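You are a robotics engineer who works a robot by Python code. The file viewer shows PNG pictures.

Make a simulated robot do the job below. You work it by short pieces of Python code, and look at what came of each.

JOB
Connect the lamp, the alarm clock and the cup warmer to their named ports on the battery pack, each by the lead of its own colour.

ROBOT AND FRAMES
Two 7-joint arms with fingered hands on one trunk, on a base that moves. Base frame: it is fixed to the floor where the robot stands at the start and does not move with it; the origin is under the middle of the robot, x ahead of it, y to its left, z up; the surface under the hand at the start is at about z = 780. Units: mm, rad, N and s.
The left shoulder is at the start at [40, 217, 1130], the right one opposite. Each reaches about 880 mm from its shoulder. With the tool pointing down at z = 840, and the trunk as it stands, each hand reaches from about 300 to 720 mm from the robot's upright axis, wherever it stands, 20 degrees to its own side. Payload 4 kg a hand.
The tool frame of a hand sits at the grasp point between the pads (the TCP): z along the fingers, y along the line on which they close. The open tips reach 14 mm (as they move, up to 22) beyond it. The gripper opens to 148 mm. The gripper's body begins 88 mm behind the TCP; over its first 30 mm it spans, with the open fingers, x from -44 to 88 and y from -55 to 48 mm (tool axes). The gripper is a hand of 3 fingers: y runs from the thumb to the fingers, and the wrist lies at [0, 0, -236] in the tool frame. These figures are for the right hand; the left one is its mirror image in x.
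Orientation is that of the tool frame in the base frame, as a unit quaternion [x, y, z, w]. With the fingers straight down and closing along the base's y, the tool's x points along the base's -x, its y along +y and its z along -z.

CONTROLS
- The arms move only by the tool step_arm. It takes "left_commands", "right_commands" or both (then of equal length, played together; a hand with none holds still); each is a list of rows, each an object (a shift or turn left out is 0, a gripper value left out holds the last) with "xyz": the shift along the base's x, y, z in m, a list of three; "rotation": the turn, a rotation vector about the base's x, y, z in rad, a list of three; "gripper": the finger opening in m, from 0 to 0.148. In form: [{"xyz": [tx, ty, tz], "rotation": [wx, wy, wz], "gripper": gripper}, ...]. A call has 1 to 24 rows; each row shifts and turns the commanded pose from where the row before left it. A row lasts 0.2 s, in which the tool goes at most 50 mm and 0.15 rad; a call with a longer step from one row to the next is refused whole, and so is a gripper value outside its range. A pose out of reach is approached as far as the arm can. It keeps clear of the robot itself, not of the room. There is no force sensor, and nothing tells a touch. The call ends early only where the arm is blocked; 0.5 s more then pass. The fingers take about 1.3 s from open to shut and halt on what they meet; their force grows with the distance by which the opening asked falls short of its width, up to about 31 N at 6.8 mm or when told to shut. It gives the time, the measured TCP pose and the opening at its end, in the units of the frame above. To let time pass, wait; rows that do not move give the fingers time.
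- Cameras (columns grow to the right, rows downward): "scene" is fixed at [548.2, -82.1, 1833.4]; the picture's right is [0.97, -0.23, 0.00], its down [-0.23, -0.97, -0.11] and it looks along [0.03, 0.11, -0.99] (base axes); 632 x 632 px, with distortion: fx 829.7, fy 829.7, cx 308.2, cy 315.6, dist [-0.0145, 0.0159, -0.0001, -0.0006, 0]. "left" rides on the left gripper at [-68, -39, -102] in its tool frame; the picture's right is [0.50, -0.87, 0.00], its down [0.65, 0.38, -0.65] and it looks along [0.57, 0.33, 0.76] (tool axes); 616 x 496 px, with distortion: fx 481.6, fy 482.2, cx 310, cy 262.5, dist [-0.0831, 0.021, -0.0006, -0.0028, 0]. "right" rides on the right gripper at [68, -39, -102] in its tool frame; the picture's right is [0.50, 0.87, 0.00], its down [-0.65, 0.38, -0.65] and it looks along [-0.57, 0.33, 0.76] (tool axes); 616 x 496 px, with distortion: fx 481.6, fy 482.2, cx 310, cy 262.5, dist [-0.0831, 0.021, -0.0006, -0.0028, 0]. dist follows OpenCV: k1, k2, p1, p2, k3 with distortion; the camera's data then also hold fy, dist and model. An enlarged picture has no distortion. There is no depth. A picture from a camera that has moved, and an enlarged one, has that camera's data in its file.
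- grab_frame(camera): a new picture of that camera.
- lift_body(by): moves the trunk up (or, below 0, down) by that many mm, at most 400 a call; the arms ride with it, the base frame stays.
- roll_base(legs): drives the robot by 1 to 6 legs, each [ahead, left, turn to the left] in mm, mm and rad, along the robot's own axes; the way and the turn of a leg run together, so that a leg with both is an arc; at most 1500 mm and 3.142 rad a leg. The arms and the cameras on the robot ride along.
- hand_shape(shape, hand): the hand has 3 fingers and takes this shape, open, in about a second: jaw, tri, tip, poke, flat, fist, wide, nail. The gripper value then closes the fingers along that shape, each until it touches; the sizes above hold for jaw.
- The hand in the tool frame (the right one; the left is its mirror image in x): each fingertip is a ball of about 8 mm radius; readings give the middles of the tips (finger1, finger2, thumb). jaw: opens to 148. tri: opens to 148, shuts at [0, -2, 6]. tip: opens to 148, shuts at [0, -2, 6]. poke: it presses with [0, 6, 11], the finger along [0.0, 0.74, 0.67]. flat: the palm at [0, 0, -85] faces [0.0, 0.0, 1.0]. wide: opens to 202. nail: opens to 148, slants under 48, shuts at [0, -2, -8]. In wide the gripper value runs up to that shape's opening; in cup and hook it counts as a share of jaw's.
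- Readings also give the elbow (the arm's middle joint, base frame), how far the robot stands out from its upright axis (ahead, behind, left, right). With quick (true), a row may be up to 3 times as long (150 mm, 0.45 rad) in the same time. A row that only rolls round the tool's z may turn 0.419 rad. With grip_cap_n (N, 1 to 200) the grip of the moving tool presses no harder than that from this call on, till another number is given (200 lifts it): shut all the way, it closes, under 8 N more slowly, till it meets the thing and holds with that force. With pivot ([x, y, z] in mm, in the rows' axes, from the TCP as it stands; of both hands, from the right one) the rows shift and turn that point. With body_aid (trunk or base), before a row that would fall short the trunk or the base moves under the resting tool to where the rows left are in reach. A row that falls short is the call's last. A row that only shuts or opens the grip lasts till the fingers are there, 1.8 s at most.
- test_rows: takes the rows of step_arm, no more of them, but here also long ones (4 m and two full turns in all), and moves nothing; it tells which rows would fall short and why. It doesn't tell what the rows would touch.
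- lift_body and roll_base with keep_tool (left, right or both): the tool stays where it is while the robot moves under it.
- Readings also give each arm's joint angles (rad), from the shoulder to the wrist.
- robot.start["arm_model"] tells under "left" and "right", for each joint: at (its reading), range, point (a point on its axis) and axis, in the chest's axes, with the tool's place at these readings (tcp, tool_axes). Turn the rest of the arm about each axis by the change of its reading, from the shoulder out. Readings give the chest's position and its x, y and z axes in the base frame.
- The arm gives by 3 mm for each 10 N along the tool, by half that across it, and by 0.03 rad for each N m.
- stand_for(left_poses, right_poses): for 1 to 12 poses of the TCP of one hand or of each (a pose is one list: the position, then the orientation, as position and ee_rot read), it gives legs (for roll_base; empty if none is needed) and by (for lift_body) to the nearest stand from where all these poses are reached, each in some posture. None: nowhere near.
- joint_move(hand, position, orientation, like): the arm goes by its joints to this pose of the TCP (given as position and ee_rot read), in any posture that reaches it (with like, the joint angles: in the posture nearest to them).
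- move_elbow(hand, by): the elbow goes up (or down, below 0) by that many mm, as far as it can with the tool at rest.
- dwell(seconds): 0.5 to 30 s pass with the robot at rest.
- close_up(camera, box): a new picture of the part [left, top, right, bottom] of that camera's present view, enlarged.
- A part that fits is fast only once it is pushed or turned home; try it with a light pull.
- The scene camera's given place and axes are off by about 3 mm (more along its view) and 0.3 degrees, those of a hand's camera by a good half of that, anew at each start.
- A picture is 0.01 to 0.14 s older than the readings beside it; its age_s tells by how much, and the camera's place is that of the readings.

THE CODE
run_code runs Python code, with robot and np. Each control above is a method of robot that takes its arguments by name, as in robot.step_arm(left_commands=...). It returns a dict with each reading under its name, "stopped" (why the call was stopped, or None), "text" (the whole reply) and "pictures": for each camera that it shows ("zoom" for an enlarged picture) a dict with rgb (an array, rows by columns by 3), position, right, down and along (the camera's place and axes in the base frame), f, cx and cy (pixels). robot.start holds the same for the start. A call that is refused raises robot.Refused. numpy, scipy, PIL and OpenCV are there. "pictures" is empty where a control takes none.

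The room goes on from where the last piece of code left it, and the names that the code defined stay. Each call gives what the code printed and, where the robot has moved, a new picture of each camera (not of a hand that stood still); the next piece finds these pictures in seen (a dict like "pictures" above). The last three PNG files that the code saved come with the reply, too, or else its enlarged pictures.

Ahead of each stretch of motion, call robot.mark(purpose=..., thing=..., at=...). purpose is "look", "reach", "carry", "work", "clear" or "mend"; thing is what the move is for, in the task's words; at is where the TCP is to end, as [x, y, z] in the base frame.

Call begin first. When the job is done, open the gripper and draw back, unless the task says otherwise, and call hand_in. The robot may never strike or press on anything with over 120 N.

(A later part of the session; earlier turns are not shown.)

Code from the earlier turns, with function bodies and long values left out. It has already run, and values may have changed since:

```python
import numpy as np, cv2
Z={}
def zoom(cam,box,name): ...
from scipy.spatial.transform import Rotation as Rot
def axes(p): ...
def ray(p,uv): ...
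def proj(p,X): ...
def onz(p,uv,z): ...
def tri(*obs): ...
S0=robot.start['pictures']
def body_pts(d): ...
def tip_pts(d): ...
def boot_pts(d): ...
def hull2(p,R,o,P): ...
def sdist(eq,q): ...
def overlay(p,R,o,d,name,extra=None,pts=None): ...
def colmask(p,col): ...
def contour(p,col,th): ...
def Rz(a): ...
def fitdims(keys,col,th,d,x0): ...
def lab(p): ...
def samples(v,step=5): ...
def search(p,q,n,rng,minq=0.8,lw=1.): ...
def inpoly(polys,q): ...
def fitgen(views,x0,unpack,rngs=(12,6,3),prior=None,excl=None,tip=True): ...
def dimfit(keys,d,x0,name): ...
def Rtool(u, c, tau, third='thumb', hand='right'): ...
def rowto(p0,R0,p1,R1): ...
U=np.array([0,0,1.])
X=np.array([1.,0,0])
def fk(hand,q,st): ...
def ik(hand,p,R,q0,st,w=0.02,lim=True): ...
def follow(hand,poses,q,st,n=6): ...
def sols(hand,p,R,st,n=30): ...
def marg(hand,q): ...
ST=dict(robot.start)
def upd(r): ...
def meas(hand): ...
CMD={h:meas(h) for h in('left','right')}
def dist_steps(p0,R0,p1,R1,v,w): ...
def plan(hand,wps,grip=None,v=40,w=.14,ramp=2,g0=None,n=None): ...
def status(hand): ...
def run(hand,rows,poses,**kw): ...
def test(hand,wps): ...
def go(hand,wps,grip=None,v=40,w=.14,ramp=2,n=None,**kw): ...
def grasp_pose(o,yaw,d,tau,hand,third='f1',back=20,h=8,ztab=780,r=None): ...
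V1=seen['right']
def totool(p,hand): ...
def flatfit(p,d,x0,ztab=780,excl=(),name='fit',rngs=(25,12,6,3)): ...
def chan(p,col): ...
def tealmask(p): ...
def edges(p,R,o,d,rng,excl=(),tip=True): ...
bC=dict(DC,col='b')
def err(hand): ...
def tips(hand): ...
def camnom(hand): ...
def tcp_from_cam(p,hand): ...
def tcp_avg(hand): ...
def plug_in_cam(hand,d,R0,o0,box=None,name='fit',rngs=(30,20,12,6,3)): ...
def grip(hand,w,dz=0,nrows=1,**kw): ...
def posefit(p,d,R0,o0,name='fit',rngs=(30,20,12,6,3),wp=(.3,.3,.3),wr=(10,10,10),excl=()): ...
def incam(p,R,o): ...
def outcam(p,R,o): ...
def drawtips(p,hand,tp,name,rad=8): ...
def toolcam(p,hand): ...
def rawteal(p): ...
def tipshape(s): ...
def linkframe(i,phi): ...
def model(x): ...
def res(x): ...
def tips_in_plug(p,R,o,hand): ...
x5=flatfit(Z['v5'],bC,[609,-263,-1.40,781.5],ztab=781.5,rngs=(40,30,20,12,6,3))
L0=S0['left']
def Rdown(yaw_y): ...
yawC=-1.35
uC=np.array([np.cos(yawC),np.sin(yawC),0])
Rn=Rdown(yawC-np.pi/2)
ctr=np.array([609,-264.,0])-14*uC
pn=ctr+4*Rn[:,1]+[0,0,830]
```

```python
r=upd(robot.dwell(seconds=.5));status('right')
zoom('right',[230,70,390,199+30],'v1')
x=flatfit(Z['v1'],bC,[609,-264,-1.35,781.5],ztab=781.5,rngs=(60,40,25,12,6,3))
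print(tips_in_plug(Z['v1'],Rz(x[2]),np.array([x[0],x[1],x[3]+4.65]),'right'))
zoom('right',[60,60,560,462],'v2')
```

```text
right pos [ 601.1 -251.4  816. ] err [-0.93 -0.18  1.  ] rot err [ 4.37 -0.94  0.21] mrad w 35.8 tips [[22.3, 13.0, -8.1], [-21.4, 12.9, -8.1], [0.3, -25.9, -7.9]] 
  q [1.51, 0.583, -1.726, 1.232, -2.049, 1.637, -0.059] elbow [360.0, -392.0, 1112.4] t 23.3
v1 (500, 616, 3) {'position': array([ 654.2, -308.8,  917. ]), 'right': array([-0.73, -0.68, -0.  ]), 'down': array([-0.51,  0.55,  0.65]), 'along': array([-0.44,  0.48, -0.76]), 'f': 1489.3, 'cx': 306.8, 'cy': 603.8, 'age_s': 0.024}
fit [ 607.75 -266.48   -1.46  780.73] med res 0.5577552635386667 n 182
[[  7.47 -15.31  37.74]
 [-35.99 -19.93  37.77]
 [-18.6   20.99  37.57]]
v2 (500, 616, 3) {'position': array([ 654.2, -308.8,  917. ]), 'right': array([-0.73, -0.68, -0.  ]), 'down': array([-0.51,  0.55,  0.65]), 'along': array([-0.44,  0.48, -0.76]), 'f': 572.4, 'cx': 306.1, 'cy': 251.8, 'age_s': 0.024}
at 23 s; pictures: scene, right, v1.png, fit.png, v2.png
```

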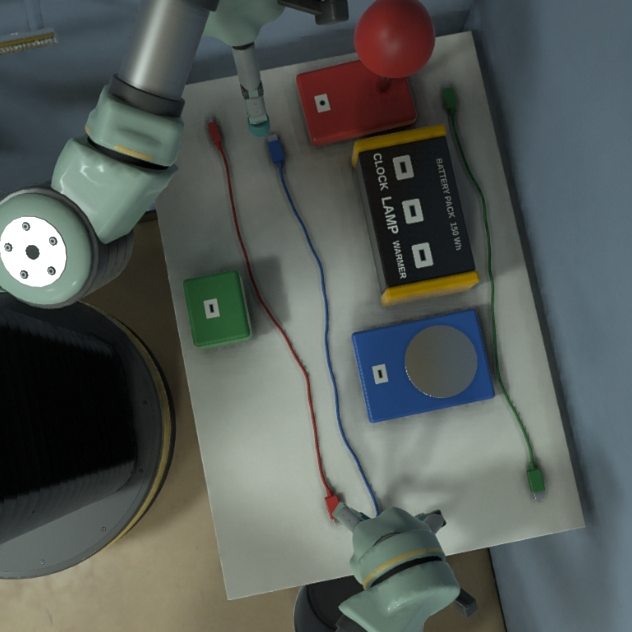

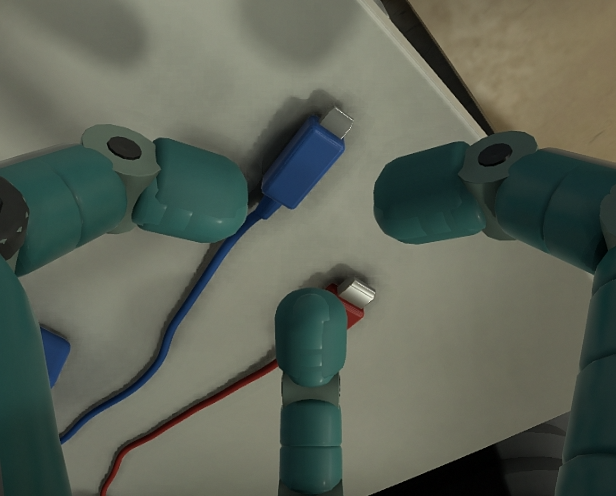

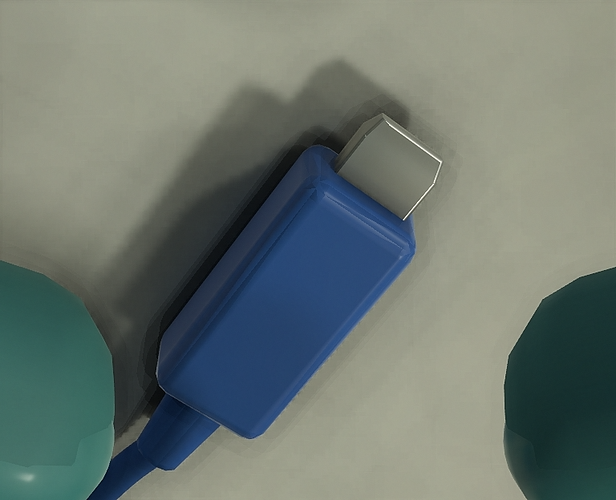

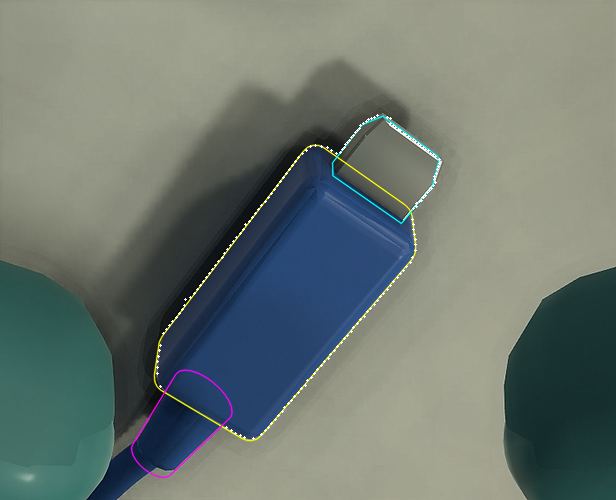

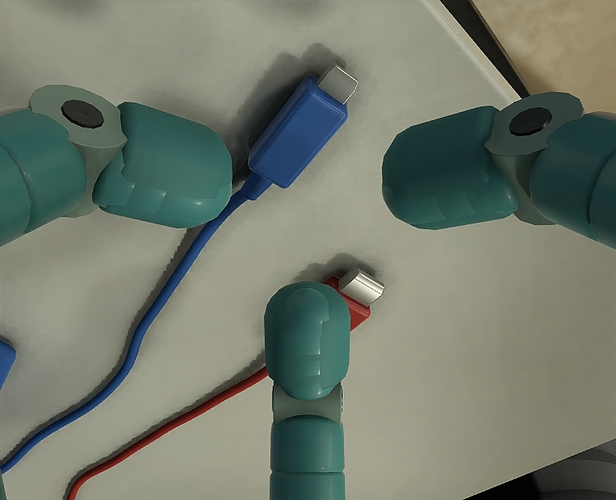

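```python
yawC=-1.46;uC=np.array([np.cos(yawC),np.sin(yawC),0])
Rn=Rdown(yawC-np.pi/2);ctr=np.array([607.3,-266.3,0])-14*uC
pn=ctr+4*Rn[:,1]
r=go('right',[(pn+[0,0,787],Rn)],v=10,ramp=1)
print(tcp_avg('right')-CMD['right'][0])
def look_flat(hand,d,x,box=[220,120,420,281],ztab=781.3,name='fit'):
    p=robot.close_up(camera=hand,box=box)['pictures']['zoom'];Z['last']=p
    x=flatfit(p,d,x,ztab=ztab,rngs=(40,25,12,6,3),name=name)
    print(tips_in_plug(p,Rz(x[2]),np.array([x[0],x[1],x[3]+d['T']/2]),hand));return x
x=look_flat('right',bC,x)
```

```text
right pos [ 601.1 -252.9  787.8] err [-0.68 -0.07  0.8 ] rot err [ 5.8  -2.51  2.4 ] mrad w 35.8 tips [[22.3, 13.0, -8.1], [-21.4, 12.9, -8.1], [0.3, -25.9, -7.9]] 
  q [1.452, 0.574, -1.71, 1.204, -2.066, 1.592, 0.054] elbow [360.5, -391.3, 1087.4] t 24.5
[-0.08  0.79  1.23]
fit [ 608.29 -265.22   -1.46  782.14] med res 0.6147919711411873 n 187
[[  7.69 -17.43   9.81]
 [-36.01 -17.28  10.02]
 [-14.27  21.5    9.88]]
at 24 s; pictures: scene, right, fit.png
```

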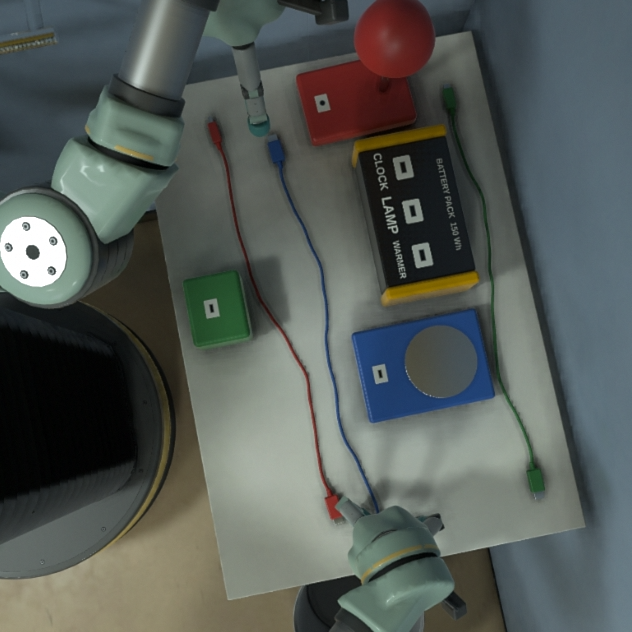

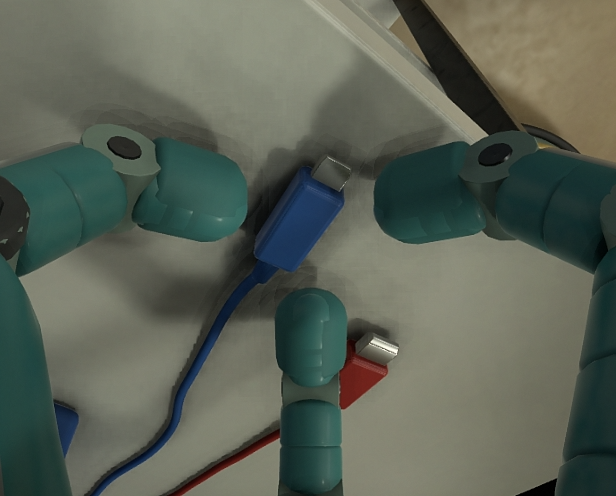

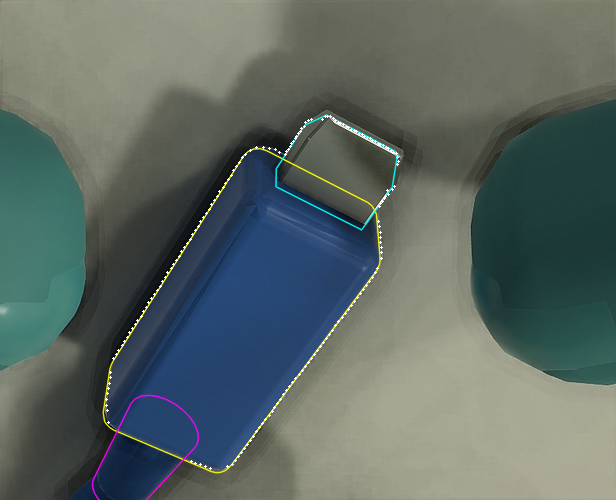

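```python
r=go('right',[(pn+[0,0,783],Rn)],v=4,ramp=0)
print(tcp_avg('right')-CMD['right'][0])
x=look_flat('right',bC,x)
```

```text
right pos [ 600.9 -252.4  784.7] err [-0.88  0.43  1.7 ] rot err [ 5.81 -2.51 -0.43] mrad w 35.8 tips [[22.3, 13.0, -8.1], [-21.4, 12.9, -8.1], [0.3, -25.9, -7.9]] 
  q [1.443, 0.572, -1.71, 1.199, -2.068, 1.585, 0.056] elbow [360.6, -389.7, 1089.1] t 25.3
[-0.63  0.58  1.06]
fit [ 607.64 -265.71   -1.46  781.86] med res 0.5200744554821313 n 187
[[  8.07 -17.72   4.9 ]
 [-35.63 -17.53   5.05]
 [-13.85  21.22   4.88]]
at 25 s; pictures: scene, right, fit.png
```

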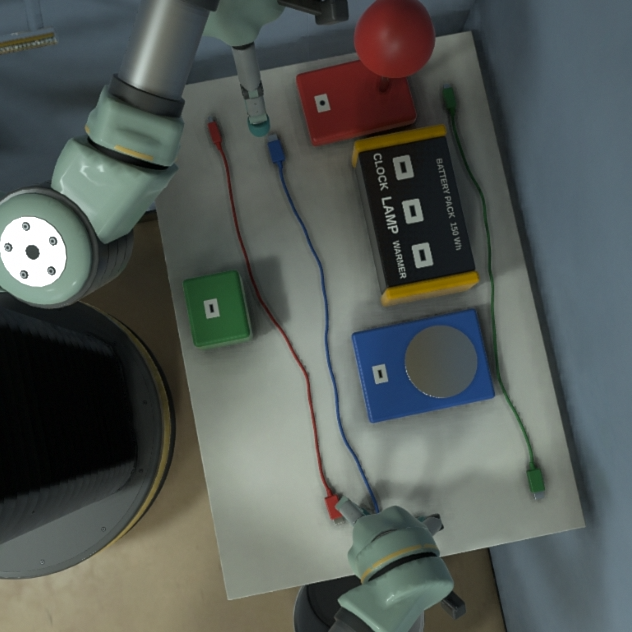

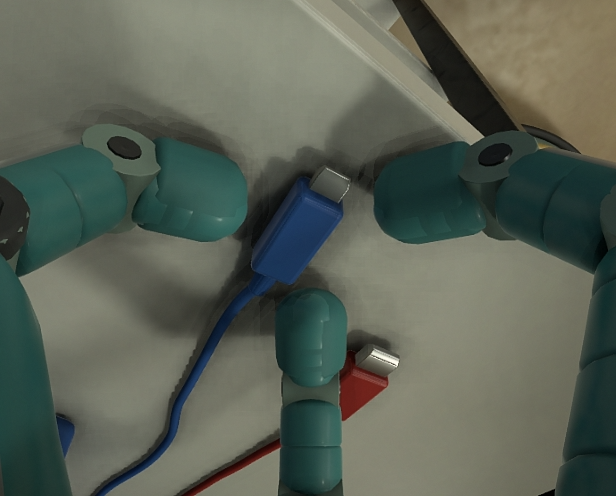

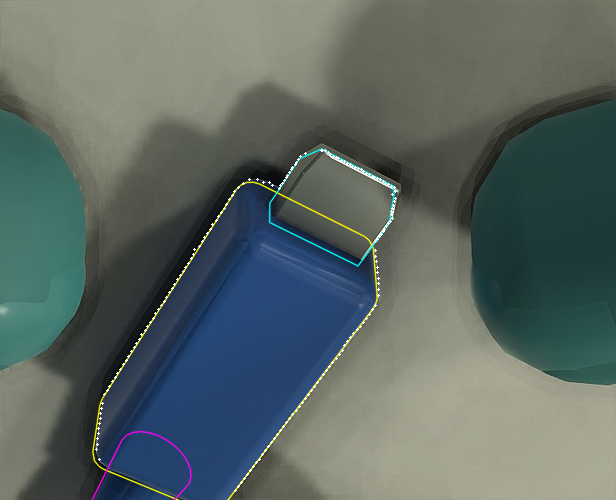

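```python
r=go('right',[(pn+[0,0,780.5],Rn)],v=4,ramp=0)
print(tcp_avg('right')-CMD['right'][0])
x=look_flat('right',bC,x,box=[200,140,420,317])
```

```text
right pos [ 601.5 -251.1  781.2] err [-0.28  1.73  0.7 ] rot err [ 5.81 -2.51 -0.43] mrad w 35.8 tips [[22.3, 13.0, -8.1], [-21.4, 12.9, -8.1], [0.3, -25.9, -7.9]] 
  q [1.44, 0.572, -1.71, 1.199, -2.068, 1.581, 0.058] elbow [359.6, -388.5, 1083.2] t 25.9
[-0.44  1.77  0.64]
fit [ 607.77 -265.33   -1.45  781.45] med res 0.5800526419092762 n 179
[[  7.3  -17.99   2.93]
 [-36.4  -17.73   3.14]
 [-14.55  20.99   2.98]]
at 26 s; pictures: scene, fit.png
```

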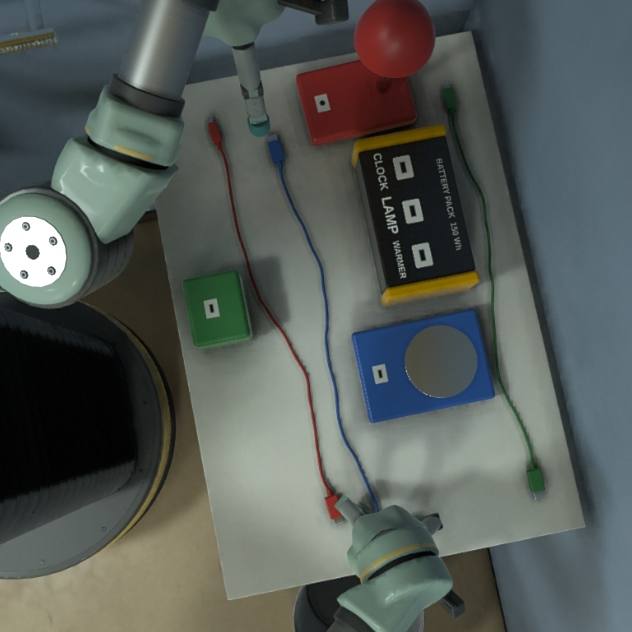

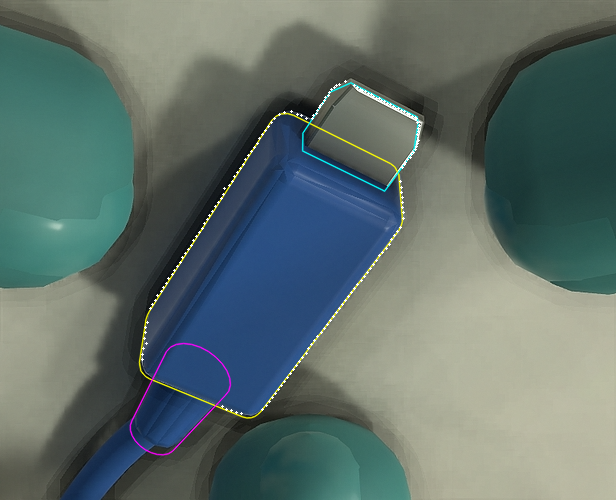

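```python
r=go('right',[(pn+[0,0,778],Rn)],v=4,ramp=0)
print(tcp_avg('right')-CMD['right'][0])
x=look_flat('right',bC,x,box=[200,140,420,317])
```

```text
right pos [ 600.9 -252.   778.8] err [-0.88  0.83  0.8 ] rot err [ 5.81 -2.51 -0.43] mrad w 35.9 tips [[22.3, 13.0, -8.1], [-21.4, 12.9, -8.1], [0.3, -25.9, -7.9]] 
  q [1.435, 0.571, -1.709, 1.196, -2.068, 1.578, 0.058] elbow [359.5, -388.6, 1084.5] t 26.6
[-1.24  1.16  0.71]
fit [ 607.   -265.87   -1.45  780.98] med res 0.5362106957644528 n 175
[[  7.06 -18.19   0.96]
 [-36.64 -17.94   1.11]
 [-14.81  20.79   0.96]]
at 27 s; pictures: scene, fit.png
```

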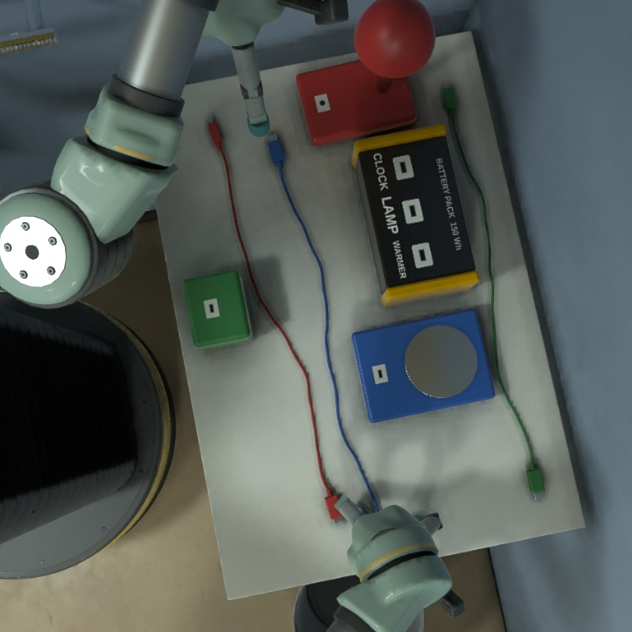

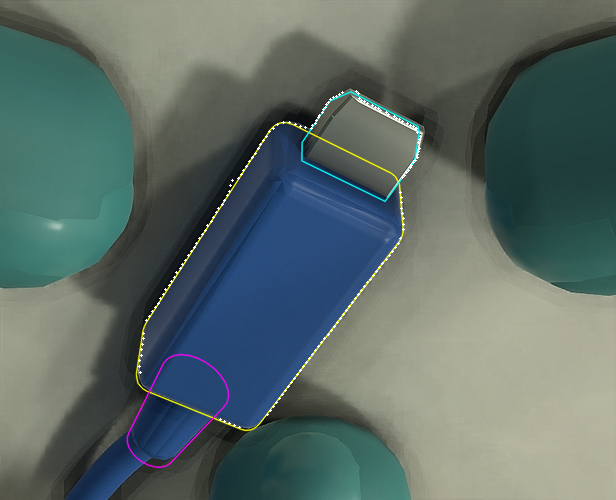

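```python
r=go('right',[(pn+[0,0,774.5],Rn)],v=4,ramp=0)
print(tcp_avg('right')-CMD['right'][0])
x=look_flat('right',bC,x,box=[200,140,420,317])
```

```text
right pos [ 601.1 -252.1  778.5] err [-0.68  0.73  4.  ] rot err [ 4.47 -4.   -0.43] mrad w 36.5 tips [[21.7, 12.8, -9.3], [-21.9, 13.2, -9.2], [0.3, -25.9, -7.9]] 
  q [1.433, 0.569, -1.709, 1.19, -2.068, 1.574, 0.056] elbow [361.1, -389.9, 1084.4] t 27.0
[-1.02  1.09  3.89]
fit [ 606.98 -265.87   -1.45  781.08] med res 0.5078701483754458 n 171
[[  6.55 -17.76   1.71]
 [-37.05 -18.02   1.78]
 [-14.73  21.01   0.58]]
at 27 s; pictures: scene, fit.png
```

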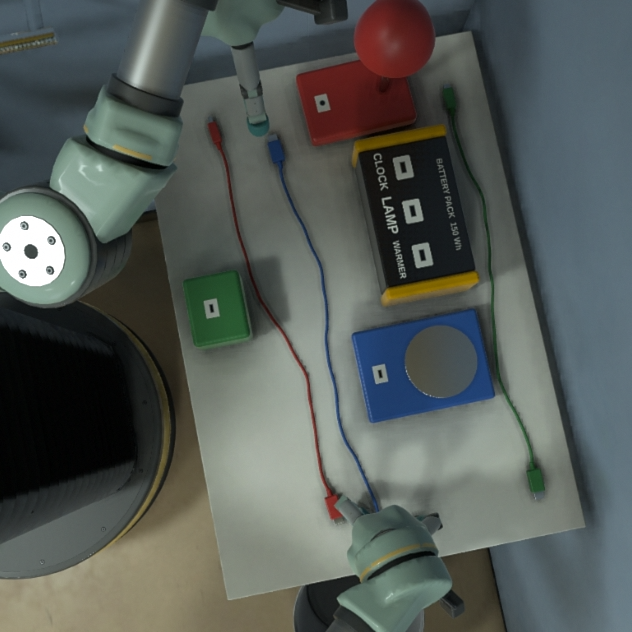

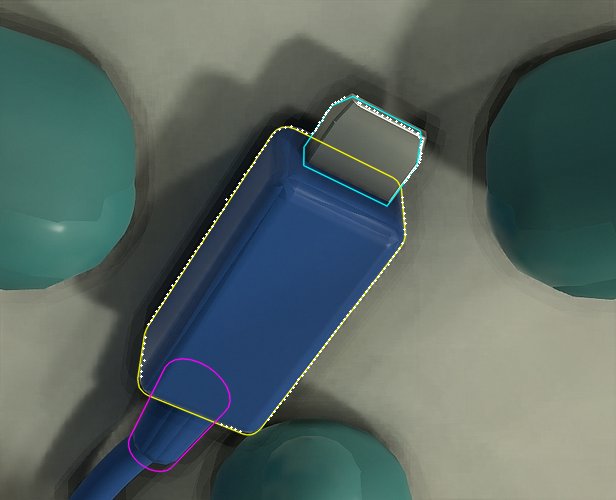

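```python
r=grip('right',0,dz=2,grip_cap_n=5)
r=upd(robot.dwell(seconds=.5));status('right')
zoom('right',[200,140,420,317],'v5')
```

```text
right pos [ 602.7 -251.7  779.1] err [0.92 1.13 2.6 ] rot err [ 5.96 -5.33  2.4 ] mrad w 20.5 tips [[13.9, 8.4, -8.1], [-14.1, 9.1, -8.4], [0.4, -17.4, -8.1]] 
  q [1.435, 0.569, -1.709, 1.192, -2.068, 1.574, 0.058] elbow [361.1, -389.9, 1084.4] t 28.0
right pos [ 601.8 -250.9  778.4] err [0.02 1.93 1.9 ] rot err [ 5.96 -5.33  2.4 ] mrad w 18.9 tips [[13.0, 8.7, -8.5], [-12.5, 7.3, -9.6], [0.0, -19.0, -8.8]] 
  q [1.433, 0.569, -1.709, 1.192, -2.07, 1.573, 0.058] elbow [361.1, -389.9, 1084.4] t 28.5
v5 (500, 616, 3) {'position': array([ 646.8, -314.2,  878.7]), 'right': array([-0.8 , -0.59, -0.01]), 'down': array([-0.45,  0.6 ,  0.65]), 'along': array([-0.38,  0.53, -0.76]), 'f': 1336.4, 'cx': 307.0, 'cy': 345.5, 'age_s': 0.022}
at 28 s; pictures: scene, right, v5.png
```

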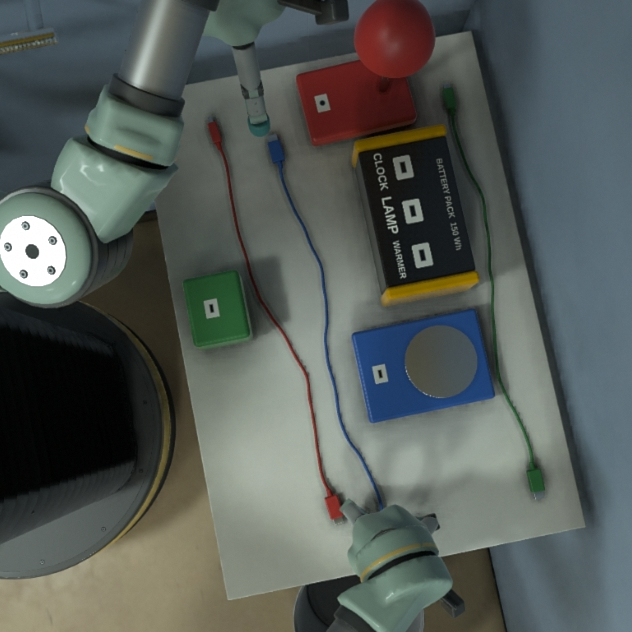

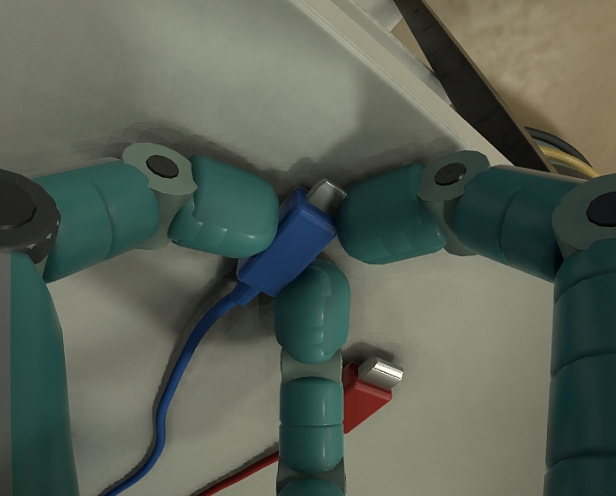

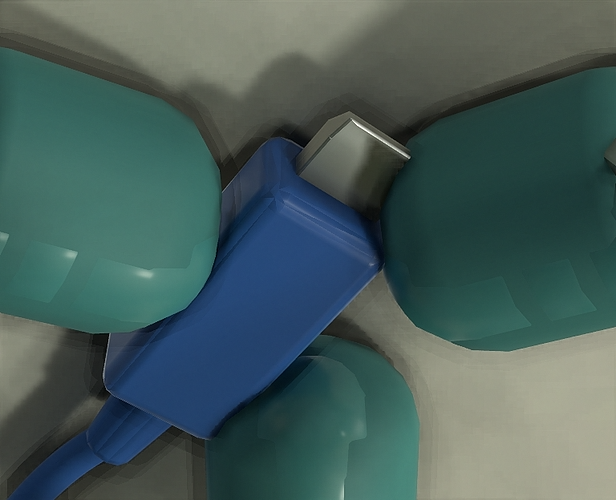

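```python
robot.mark(purpose='carry',thing="blue lead",at=[560.,-60.,1340.])
r=go('right',[(CMD['right'][0]+[0,0,48],None)],v=8,ramp=0)
zoom('right',[200,140,420,317],'v6')
```

```text
right pos [ 600.2 -252.8  825.6] err [-1.58  0.03  1.1 ] rot err [ 5.8  -2.51  2.4 ] mrad w 17.3 tips [[13.1, 6.8, -9.3], [-11.4, 7.1, -9.5], [0.0, -19.0, -8.8]] 
  q [1.522, 0.592, -1.717, 1.246, -2.054, 1.656, 0.045] elbow [359.3, -393.7, 1111.7] t 30.4
v6 (500, 616, 3) {'position': array([ 645.7, -316.5,  926.7]), 'right': array([-0.8 , -0.59, -0.  ]), 'down': array([-0.45,  0.61,  0.65]), 'along': array([-0.39,  0.53, -0.76]), 'f': 1336.4, 'cx': 307.0, 'cy': 345.5, 'age_s': 0.02}
at 30 s; pictures: scene, right, v6.png
```

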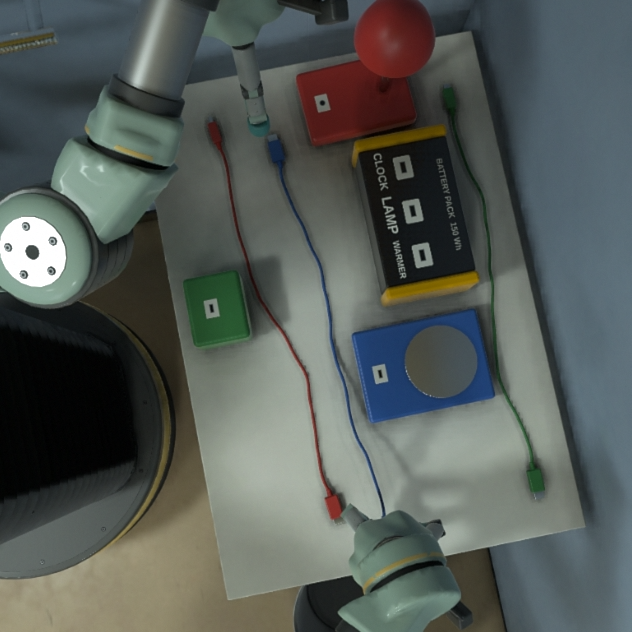

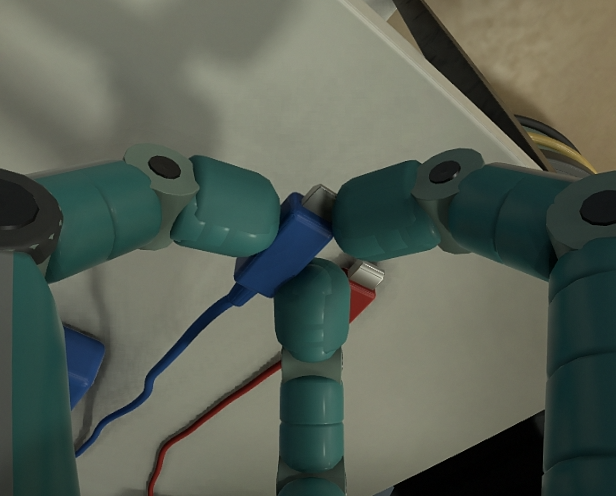

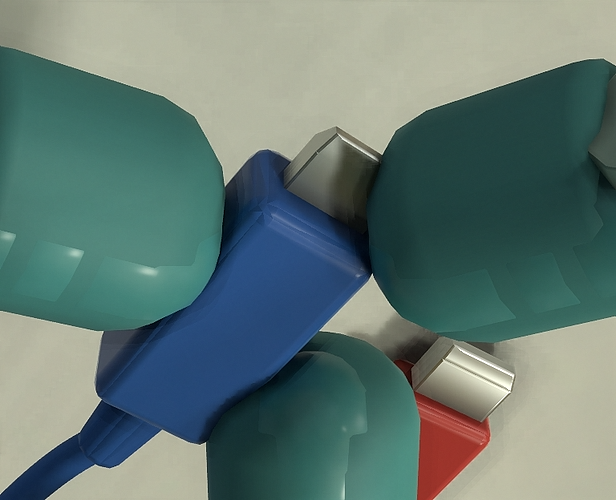

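```python
Rtilt=Rtool(np.array([np.cos(-1.42),np.sin(-1.42),0]),U,np.radians(50),'f1')
print('model',follow('right',[([602,-251,830],Rdown(-1.35-np.pi/2))],[1.571,0.093,-2.304,1.105,-2.426,1.948,-0.225],ST,10))
def stand(x,y,h,dz=0):
    s=dict(ST);s['chest position']=[x+5*np.cos(h),y+5*np.sin(h),1128.5+dz];s['chest axes']=Rz(h).T.tolist();return s
def Rframe(x,z):
    x=np.array(x,float);z=np.array(z,float);z/=np.linalg.norm(z);x=x-z*(x@z);x/=np.linalg.norm(x);return np.c_[x,np.cross(z,x),z]
def show(hand,wps,q,s):
    for (p,R),(q,e,el) in zip(wps,follow(hand,wps,q,s,8)): print('  ',np.array(p),'q',q,'e',round(e,2),'elbow',el,'marg',round(marg(hand,q),2))
s1=stand(50,-100,0);tau=np.radians(62)
for third in('thumb','f1'):
    print('left',third);R=Rtool(-U,-X,tau,third,'left')
    show('left',[([500,60,900],R),([570,60,850],R),([718,67,890],R)],ST['left_joint angles'],s1)
print('right')
q=follow('right',[CMD['right']],ST['right_joint angles'],stand(0,0,0))[0][0]
for yaw in(0,.5):
    Rh=Rframe(U,[np.cos(yaw),np.sin(yaw),0])
    show('right',[CMD['right'],([575,60,1340],Rh),([480,-100,900],Rtool(-U,-X,tau,'f1')),([640,-58,840],Rtool(-U,-X,tau,'f1'))],q,s1)
# cable length from the first scene picture
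pts=[(281,166),(285,190),(298,215),(318,252),(325,275),(327,320),(330,365),(339,410),(345,432),(365,470),(378,500),(383,519)]
P=np.array([onz(S0['scene'],uv,782) for uv in pts]);print('blue length',np.linalg.norm(np.diff(P,axis=0),axis=1).sum())
```

```text
model [(array([ 1.52,  0.57, -1.72,  1.2 , -2.05,  1.67, -0.1 ]), np.float64(2.779149261600569e-05), array([ 363.14, -387.82, 1113.6 ]))]
left thumb
   [500  60 900] q [ 0.37 -0.4  -0.02  2.42  0.77 -2.86  0.93] e 0.8 elbow [240.1  -26.26 827.81] marg 0.0
   [570  60 850] q [ 0.52 -0.37  0.13  2.09  0.84 -2.82  0.93] e 0.36 elbow [287.77 -10.86 849.22] marg 0.03
   [718  67 890] q [ 0.88 -0.11 -0.01  1.47  0.79 -2.38  0.92] e 0.0 elbow [389.63  77.02 923.18] marg 0.29
left f1
   [500  60 900] q [ 2.21 -0.4   2.57  2.38 -0.7  -1.27  2.48] e 0.7 elbow [ 377.72  -10.15 1316.11] marg 0.0
   [570  60 850] q [ 2.04 -0.4   2.57  2.02 -0.82 -1.1   2.68] e 0.7 elbow [ 405.14  -10.19 1264.65] marg 0.0
   [718  67 890] q [ 2.01 -0.4   2.57  1.54 -1.16 -0.75  3.  ] e 0.62 elbow [ 410.14  -10.2  1252.33] marg 0.0
right
   [ 601.78 -252.83  824.5 ] q [ 1.51  0.5  -1.7   1.47 -2.12  1.69  0.35] e 0.0 elbow [ 423.98 -463.41 1106.01] marg 0.74
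   [ 575   60 1340] q [ 2.58 -0.24 -1.91  1.59 -2.63  1.7  -0.12] e 0.0 elbow [ 280.91 -201.15 1420.37] marg 0.16
   [ 480 -100  900] q [ 1.51  0.22 -1.59  2.2  -2.86  2.2   2.21] e 0.0 elbow [ 451.72 -366.96 1109.3 ] marg 0.0
   [640 -58 840] q [ 1.36  0.11 -1.54  1.49 -2.81  1.78  1.9 ] e 0.0 elbow [ 448.29 -325.24 1055.99] marg 0.05
   [ 601.78 -252.83  824.5 ] q [ 1.51  0.5  -1.7   1.47 -2.12  1.69  0.35] e 0.0 elbow [ 423.98 -463.41 1106.01] marg 0.74
   [ 575   60 1340] q [ 2.38  0.11 -1.77  1.87 -2.86  1.27 -0.05] e 0.0 elbow [ 343.89 -326.22 1393.17] marg 0.0
   [ 480 -100  900] q [ 1.51  0.22 -1.59  2.2  -2.86  2.2   2.21] e 0.0 elbow [ 451.72 -366.95 1109.31] marg 0.0
   [640 -58 840] q [ 1.36  0.11 -1.54  1.49 -2.81  1.78  1.9 ] e 0.0 elbow [ 448.29 -325.24 1055.99] marg 0.05
blue length 475.06649657542346
at 30 s; pictures: none, as the robot has not moved
```

```python
def family(hand,p,R,s,n=24):
    return sorted(sols(hand,p,R,s,n),key=lambda q:(q[5]>0,q[2]))
for third in('thumb','f1'):
    R=Rtool(-U,-X,tau,third,'left');print(third)
    for q in family('left',[600,60,880],R,s1):
        o=follow('left',[([600,90,1180],R),([718,67,890],R)],q,s1,5)
        print(' ',q,fk('left',q,s1)[2][3],'m',round(marg('left',q),2),'| high e',round(o[0][1],2),o[0][2],round(marg('left',o[0][0]),2),'| port',round(o[1][1],2),o[1][2],round(marg('left',o[1][0]),2))
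```

```text
thumb
  [ 2.1   0.38 -2.52  1.99  1.34 -0.85  2.02] [ 399.01  236.84 1284.77] m 0.05 | high e 0.0 [ 278.27  272.61 1402.33] 0.26 | port 0.0 [ 422.8   221.25 1240.43] 0.17
  [ 1.12  0.61 -1.1   1.99  1.58 -2.13  1.88] [ 379.91  303.73 1006.2 ] m 0.52 | high e 0.0 [ 384.5   303.5  1241.43] 0.47 | port 0.0 [ 412.82  253.15 1023.29] 0.85
  [ 1.05  0.57 -0.99  1.99  1.59 -2.24  1.88] [376.13 293.3  984.01] m 0.52 | high e 0.0 [ 389.37  300.26 1233.56] 0.4 | port 0.0 [ 410.99  244.07 1007.65] 0.82
  [ 0.66 -0.4   0.19  1.99  0.77 -2.81  0.88] [320.42 -20.31 880.47] m 0.0 | high e 0.87 [ 412.04   -0.05 1257.35] 0.0 | port 0.69 [387.35  51.45 926.49] 0.21
  [ 2.13  0.35 -2.57  1.99 -2.23  0.79 -1.52] [ 398.36  225.73 1293.93] m 0.0 | high e 0.0 [ 272.07  264.27 1411.03] 0.19 | port 0.0 [ 422.45  212.33 1249.12] 0.1
  [ 1.8   0.61 -2.03  1.99 -2.43  1.34 -1.97] [ 398.8   304.81 1187.93] m 0.43 | high e 0.0 [ 320.35  307.52 1341.  ] 0.36 | port 0.0 [ 422.74  263.99 1170.3 ] 0.62
  [ 0.88  0.44 -0.72  1.99  2.75  2.55  3.  ] [365.1  254.67 930.8 ] m 0.0 | high e 0.51 [ 420.84  272.64 1147.34] 0.0 | port 0.22 [401.79 185.04 950.15] 0.1
  [ 0.66 -0.4   0.19  1.99  1.41  2.81  1.52] [320.43 -20.31 880.48] m 0.0 | high e 0.87 [ 412.03   -0.05 1257.36] 0.0 | port 0.69 [383.61   2.23 943.74] 0.05
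f1
  [ 2.11  0.37 -2.53  1.99  1.34 -0.83 -0.07] [ 398.83  233.74 1287.46] m 0.04 | high e 0.0 [ 277.12  271.22 1403.9 ] 0.25 | port 0.0 [ 422.72  219.38 1242.39] 0.15
  [ 1.95  0.52 -2.27  1.99  1.42 -1.12 -0.14] [ 400.12  280.26 1235.22] m 0.3 | high e 0.0 [ 299.37  294.39 1371.97] 0.47 | port 0.0 [ 423.26  248.77 1203.91] 0.41
  [ 1.49  0.67 -1.6   1.99  1.52 -1.69 -0.2 ] [ 392.57  321.7  1104.22] m 0.52 | high e 0.0 [ 354.29  313.8  1289.16] 0.57 | port 0.0 [ 419.42  273.88 1099.69] 0.92
  [ 1.2   0.64 -1.21  1.99  1.56 -2.02 -0.22] [ 383.37  311.75 1028.92] m 0.52 | high e 0.0 [ 378.74  306.75 1250.63] 0.51 | port 0.0 [ 414.56  260.86 1040.07] 0.88
  [ 1.55  0.67 -1.7   1.99 -2.6   1.62  1.97] [ 394.24  320.62 1121.86] m 0.26 | high e 0.0 [ 349.48  314.02 1296.62] 0.71 | port 0.0 [ 420.49  273.97 1117.3 ] 0.43
  [ 1.28  0.66 -1.33  1.99 -2.84  1.93  1.68] [ 386.38  317.09 1050.57] m 0.02 | high e 0.0 [ 377.09  307.56 1253.27] 0.39 | port 0.0 [ 416.3   267.17 1058.77] 0.15
  [ 1.26  0.65 -1.3   1.99 -2.86  1.95  1.65] [ 385.59  315.84 1044.64] m 0.0 | high e 0.0 [ 379.14  306.54 1249.99] 0.36 | port 0.0 [ 415.87  265.74 1053.9 ] 0.12
  [ 1.26  0.65 -1.3   1.99 -2.86  1.95  1.65] [ 385.59  315.84 1044.64] m 0.0 | high e 0.0 [ 379.14  306.54 1249.99] 0.36 | port 0.0 [ 415.87  265.74 1053.9 ] 0.12
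  [ 1.26  0.65 -1.3   1.99 -2.86  1.95  1.65] [ 385.59  315.84 1044.64] m 0.0 | high e 0.0 [ 379.14  306.54 1249.99] 0.36 | port 0.0 [ 415.87  265.74 1053.9 ] 0.12
  [ 1.26  0.65 -1.3   1.99 -2.86  1.95  1.65] [ 385.59  315.84 1044.64] m 0.0 | high e 0.0 [ 379.14  306.54 1249.99] 0.36 | port 0.0 [ 415.87  265.74 1053.89] 0.12
  [ 0.66 -0.4   0.19  1.99  1.41  2.81 -0.57] [320.41 -20.31 880.47] m 0.0 | high e 0.87 [ 412.03   -0.05 1257.37] 0.0 | port 0.69 [383.59   2.25 943.7 ] 0.05
at 30 s; pictures: none, as the robot has not moved
```

```python
robot.mark(purpose='carry',thing="blue lead",at=[575.,0.,1340.])
r=upd(robot.roll_base(legs=[[45,-170,0]],keep_tool='right'));print(r['text'])
CMD={h:meas(h) for h in('left','right')}
RL=Rtool(-U,-X,tau,'f1','left')
for pw in([590,150,1040],[560,120,1040]):
    q,e=ik('left',np.array(pw,float),RL,[1.85,.55,-2.1,1.9,1.45,-1.3,-.15],ST);print(q,e,fk('left',q,ST)[2][3])
    q0=np.array(ST['left_joint angles'])
    for s in np.linspace(0,1,7):
        p_,R_,P_,_=fk('left',q0+(q-q0)*s,ST);print('    ',p_,P_[3],P_[5])
    show('left',[([500,0,900],RL),([575,0,850],RL),([600,40,1180],RL),([718,67,890],RL)],q,ST)
```

```text
clock: 34.6
left_position: [607.0, 106.4, 1069.4]
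left_ee_rot: [0.0, 1.0, 0.001, 0.0]
left_width: 148.1
left_shape: jaw
left_fingertips: [[-71.2, 41.1, 5.7], [70.6, 40.2, 6.1], [0.4, -82.1, 6.3]]
left_joint angles: [1.709, -0.419, 1.204, 1.316, -0.456, -2.683, 1.778]
left_elbow: [424.0, -77.8, 1191.3]
right_position: [601.3, -251.4, 825.4]
right_ee_rot: [0.747, -0.665, 0.0, -0.002]
right_width: 17.3
right_shape: nail
right_fingertips: [[13.1, 6.8, -9.3], [-11.4, 7.1, -9.5], [0.0, -19.0, -8.8]]
right_joint angles: [1.497, 0.342, -1.67, 1.415, -2.15, 1.717, 0.443]
right_elbow: [436.8, -479.3, 1101.1]
trunk travel left (down, up): [-303.0, 203.0]
robot x, y, heading: [48.2, -169.6, 0.001]
stands out: [657.0, 276.0, 330.0, 380.0]
chest position: [50.1, -171.0, 1130.9]
chest axes: [[1.0, 0.0015, -0.0053], [-0.0015, 1.0, 0.0], [0.0053, 0.0, 1.0]]
[ 2.14  1.   -1.97  1.92  1.93 -1.48 -0.75] 0.00033015613889986303 [ 274.53  340.02 1240.51]
     [ 600.26  107.18 1072.76] [ 424.62  -76.02 1189.7 ] [ 599.5   106.81 1308.47]
     [ 641.7   220.22 1290.66] [ 433.95   -0.58 1230.17] [ 489.35  152.57 1457.31]
     [ 598.81  222.38 1510.01] [ 425.8    71.6  1261.71] [ 390.73  114.64 1535.63]
     [ 576.23  115.33 1600.26] [ 405.26  141.6  1280.34] [ 358.91   47.35 1539.35]
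     [ 629.9    30.44 1508.07] [ 374.    211.02 1283.88] [ 396.06   15.59 1482.45]
     [ 671.14   62.94 1284.7 ] [ 330.88  278.86 1270.88] [ 456.25   54.77 1381.22]
     [ 590.    149.99 1039.99] [ 274.53  340.02 1240.51] [ 479.32  149.99 1248.1 ]
   [500   0 900] q [ 1.88  0.69 -2.06  2.37  1.46 -1.51  0.13] e 0.0 elbow [ 371.69  260.19 1208.63] marg 0.15
   [575   0 850] q [ 1.72  0.65 -2.04  2.06  1.35 -1.36 -0.11] e 0.0 elbow [ 388.98  247.16 1164.62] marg 0.45
   [ 600   40 1180] q [ 2.33  0.66 -1.87  1.67  2.29 -1.7  -0.61] e 0.0 elbow [ 312.11  249.36 1334.45] marg 0.57
   [718  67 890] q [ 1.69  0.63 -1.89  1.45  1.62 -1.19 -0.82] e 0.0 elbow [ 395.16  238.27 1159.48] marg 0.67
[ 2.2   0.99 -2.    2.06  1.93 -1.49 -0.59] 0.0002656625880068343 [ 272.42  336.29 1253.38]
     [ 600.26  107.18 1072.76] [ 424.62  -76.02 1189.7 ] [ 599.5   106.81 1308.47]
     [ 635.68  221.62 1299.71] [ 432.8    -1.79 1233.6 ] [ 479.81  151.96 1462.22]
     [ 578.7   217.83 1528.72] [ 423.38   69.07 1268.35] [ 370.36  108.16 1539.97]
     [ 543.66   94.83 1621.19] [ 401.82  137.96 1289.72] [ 331.51   33.1  1539.07]
     [ 597.62   -4.26 1522.37] [ 370.11  206.73 1295.37] [ 366.13   -4.86 1477.93]
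     [ 644.88   27.44 1289.29] [ 327.35  274.54 1283.65] [ 425.85   29.97 1376.37]
     [ 560.    119.99 1039.99] [ 272.42  336.29 1253.38] [ 449.33  119.99 1248.11]
   [500   0 900] q [ 1.89  0.69 -2.08  2.37  1.46 -1.49  0.14] e 0.0 elbow [ 371.76  258.62 1212.62] marg 0.15
   [575   0 850] q [ 1.74  0.65 -2.06  2.06  1.35 -1.34 -0.1 ] e 0.0 elbow [ 389.54  245.64 1168.46] marg 0.45
   [ 600   40 1180] q [ 2.34  0.66 -1.89  1.67  2.29 -1.69 -0.62] e 0.0 elbow [ 310.44  248.59 1337.06] marg 0.57
   [718  67 890] q [ 1.7   0.62 -1.92  1.45  1.63 -1.17 -0.82] e 0.0 elbow [ 395.39  237.44 1162.52] marg 0.65
at 35 s; pictures: scene, left
```

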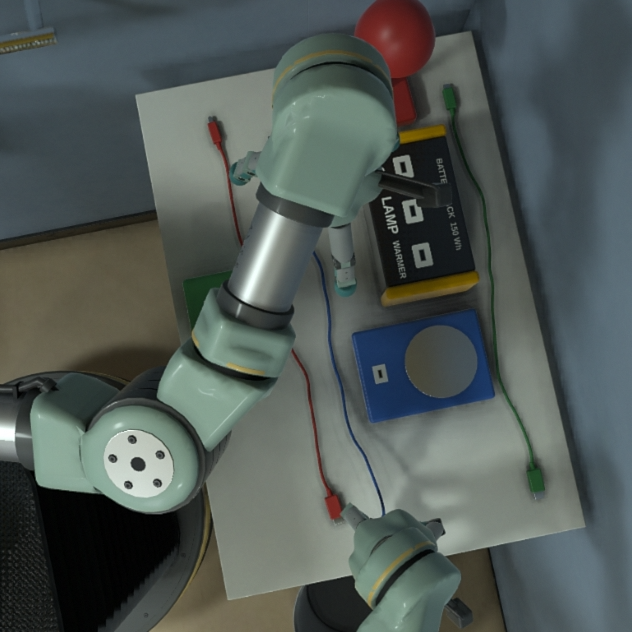

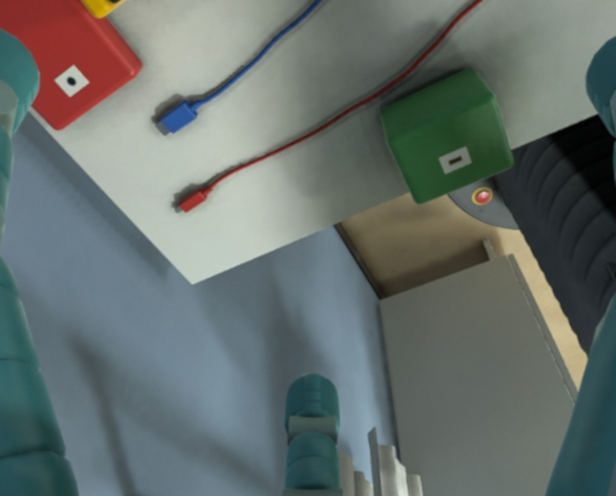

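```python
zoom('left',[415,130,495,194],'Lclock');zoom('left',[30,48,110,112],'Llamp')
W=np.array([505,80,1020.])
q,e=ik('left',W,RL,[2.1,.8,-2.2,2.1,1.6,-1.3,-.15],ST);print(q,e,fk('left',q,ST)[2][3])
robot.mark(purpose='reach',thing="blue lead's large plug",at=[565.,-30.,850.])
try:
    r=upd(robot.joint_move(hand='left',position=[float(a) for a in W],orientation=[float(a) for a in Rot.from_matrix(RL).as_quat()],like=[float(a) for a in q]))
    print(r['text']);CMD['left']=(W,RL);status('left')
except robot.Refused as ex: print('refused',ex)
```

```text
Lclock (500, 616, 3) {'position': array([ 674.9,   67.4, 1170.7]), 'right': array([-0.5 , -0.87, -0.  ]), 'down': array([-0.66,  0.38,  0.66]), 'along': array([-0.57,  0.33, -0.76]), 'f': 3563.3, 'cx': -783.2, 'cy': 1004.1, 'age_s': 0.023}
Llamp (500, 616, 3) {'position': array([ 674.9,   67.4, 1170.7]), 'right': array([-0.5 , -0.87, -0.  ]), 'down': array([-0.66,  0.38,  0.66]), 'along': array([-0.57,  0.33, -0.76]), 'f': 3430.4, 'cx': 2064.9, 'cy': 1587.1, 'age_s': 0.023}
[ 2.33  0.93 -2.16  2.3   1.84 -1.4  -0.34] 0.00012682580423156172 [ 269.16  323.49 1284.25]
clock: 42.6
left_position: [506.7, 81.2, 1018.3]
left_ee_rot: [0.937, -0.252, 0.234, -0.061]
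left_width: 148.1
left_shape: jaw
left_fingertips: [[-71.2, 41.1, 5.7], [70.6, 40.2, 6.1], [0.4, -82.1, 6.3]]
left_joint angles: [2.314, 0.942, -2.14, 2.32, 1.836, -1.424, -0.328]
left_elbow: [269.2, 326.6, 1282.5]
right_position: [601.2, -251.3, 825.9]
right_ee_rot: [0.747, -0.665, 0.0, -0.002]
right_width: 17.3
right_shape: nail
right_fingertips: [[13.1, 6.8, -9.3], [-11.4, 7.1, -9.5], [0.0, -19.0, -8.8]]
right_joint angles: [1.497, 0.34, -1.674, 1.408, -2.147, 1.712, 0.44]
right_elbow: [438.3, -479.5, 1102.9]
trunk travel left (down, up): [-303.0, 203.0]
robot x, y, heading: [48.2, -169.5, 0.001]
stands out: [627.0, 276.0, 573.0, 379.0]
chest position: [50.9, -168.7, 1132.3]
chest axes: [[1.0, 0.0015, -0.0045], [-0.0015, 1.0, -0.0009], [0.0045, 0.0009, 1.0]]
left pos [ 506.7   81.2 1018.3] err [ 1.7  1.2 -1.7] rot err [-2.75  0.21 -2.54] mrad w 148.1 tips [[-71.2, 41.1, 5.7], [70.6, 40.2, 6.1], [0.4, -82.1, 6.3]] 
  q [2.314, 0.942, -2.14, 2.32, 1.836, -1.424, -0.328] elbow [269.2, 326.6, 1282.5] t 42.6
at 43 s; pictures: scene, left, Lclock.png, Llamp.png
```

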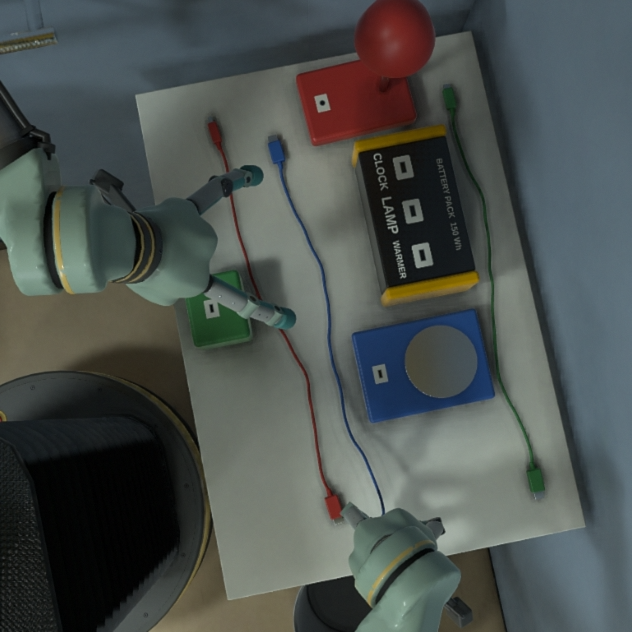

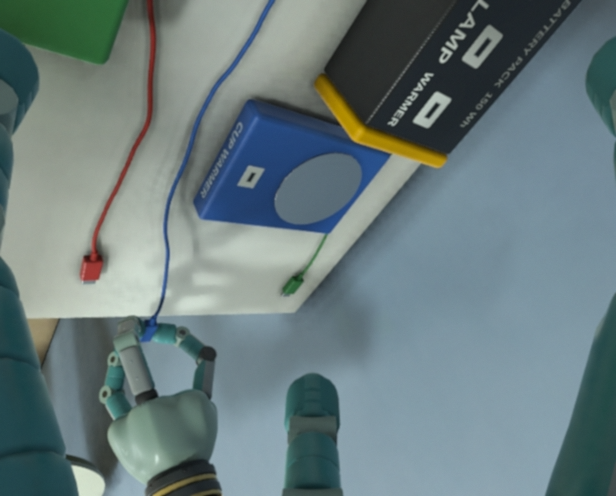

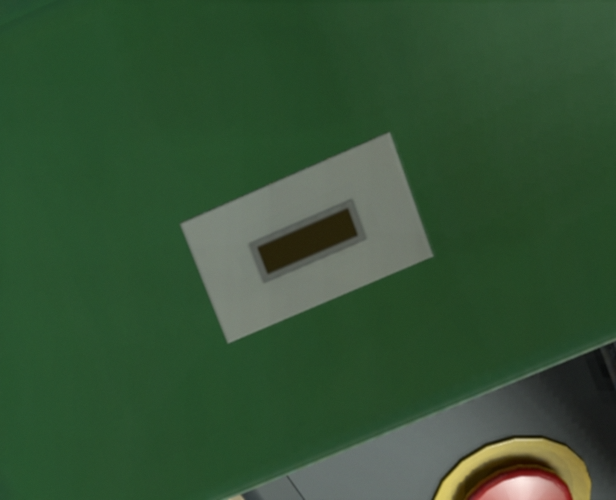

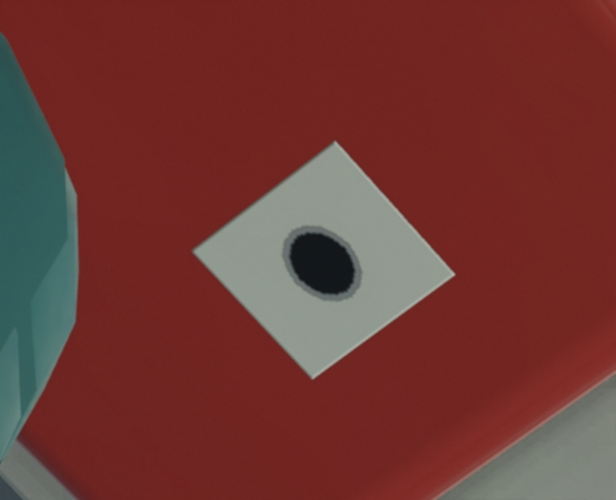

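```python
zoom('left',[390,20,520,140],'Lpack');zoom('left',[215,150,285,206],'Lwarm')
for yaw in(0,.3,.6):
    Rh=Rframe(U,[np.cos(yaw),np.sin(yaw),0])
    wps=[([595,-200,1000],Rot.from_rotvec(Rot.from_matrix(Rh@CMD['right'][1].T).as_rotvec()*.4).as_matrix()@CMD['right'][1]),([590,-30,1345],Rh)]
    show('right',wps,ST['right_joint angles'],ST);test('right',wps)
```

```text
Lpack (500, 616, 3) {'position': array([ 426. ,  149.1, 1089.1]), 'right': array([0.77, 0.5 , 0.4 ]), 'down': array([ 0.03, -0.65,  0.76]), 'along': array([ 0.64, -0.57, -0.51]), 'f': 1883.5, 'cx': -277.9, 'cy': 982.7, 'age_s': 0.035}
Lwarm (500, 616, 3) {'position': array([ 426. ,  149.1, 1089.1]), 'right': array([0.77, 0.5 , 0.4 ]), 'down': array([ 0.03, -0.65,  0.76]), 'along': array([ 0.64, -0.57, -0.51]), 'f': 4211.7, 'cx': 834.5, 'cy': 991.1, 'age_s': 0.035}
   [ 595 -200 1000] q [ 1.97  0.11 -1.9   1.77 -2.43  1.91  0.44] e 0.0 elbow [ 427.25 -395.75 1265.73] marg 0.44
   [ 590  -30 1345] q [ 2.56 -0.18 -1.93  1.61 -2.66  1.67 -0.11] e 0.0 elbow [ 288.07 -289.71 1423.97] marg 0.2
every row is in reach
   [ 595 -200 1000] q [ 1.95  0.19 -1.87  1.88 -2.5   1.84  0.46] e 0.0 elbow [ 427.5  -423.87 1259.52] marg 0.36
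   [ 590  -30 1345] q [ 2.46  0.03 -1.85  1.8  -2.81  1.43 -0.05] e 0.0 elbow [ 321.58 -367.09 1413.4 ] marg 0.05
every row is in reach
   [ 595 -200 1000] q [ 1.92  0.27 -1.84  1.98 -2.57  1.75  0.46] e 0.0 elbow [ 426.53 -454.86 1248.1 ] marg 0.29
   [ 590  -30 1345] q [ 2.36  0.22 -1.81  1.87 -2.86  1.04  0.01] e 0.0 elbow [ 345.72 -434.88 1386.71] marg 0.0
every row is in reach
at 43 s; pictures: scene, Lpack.png, Lwarm.png
```

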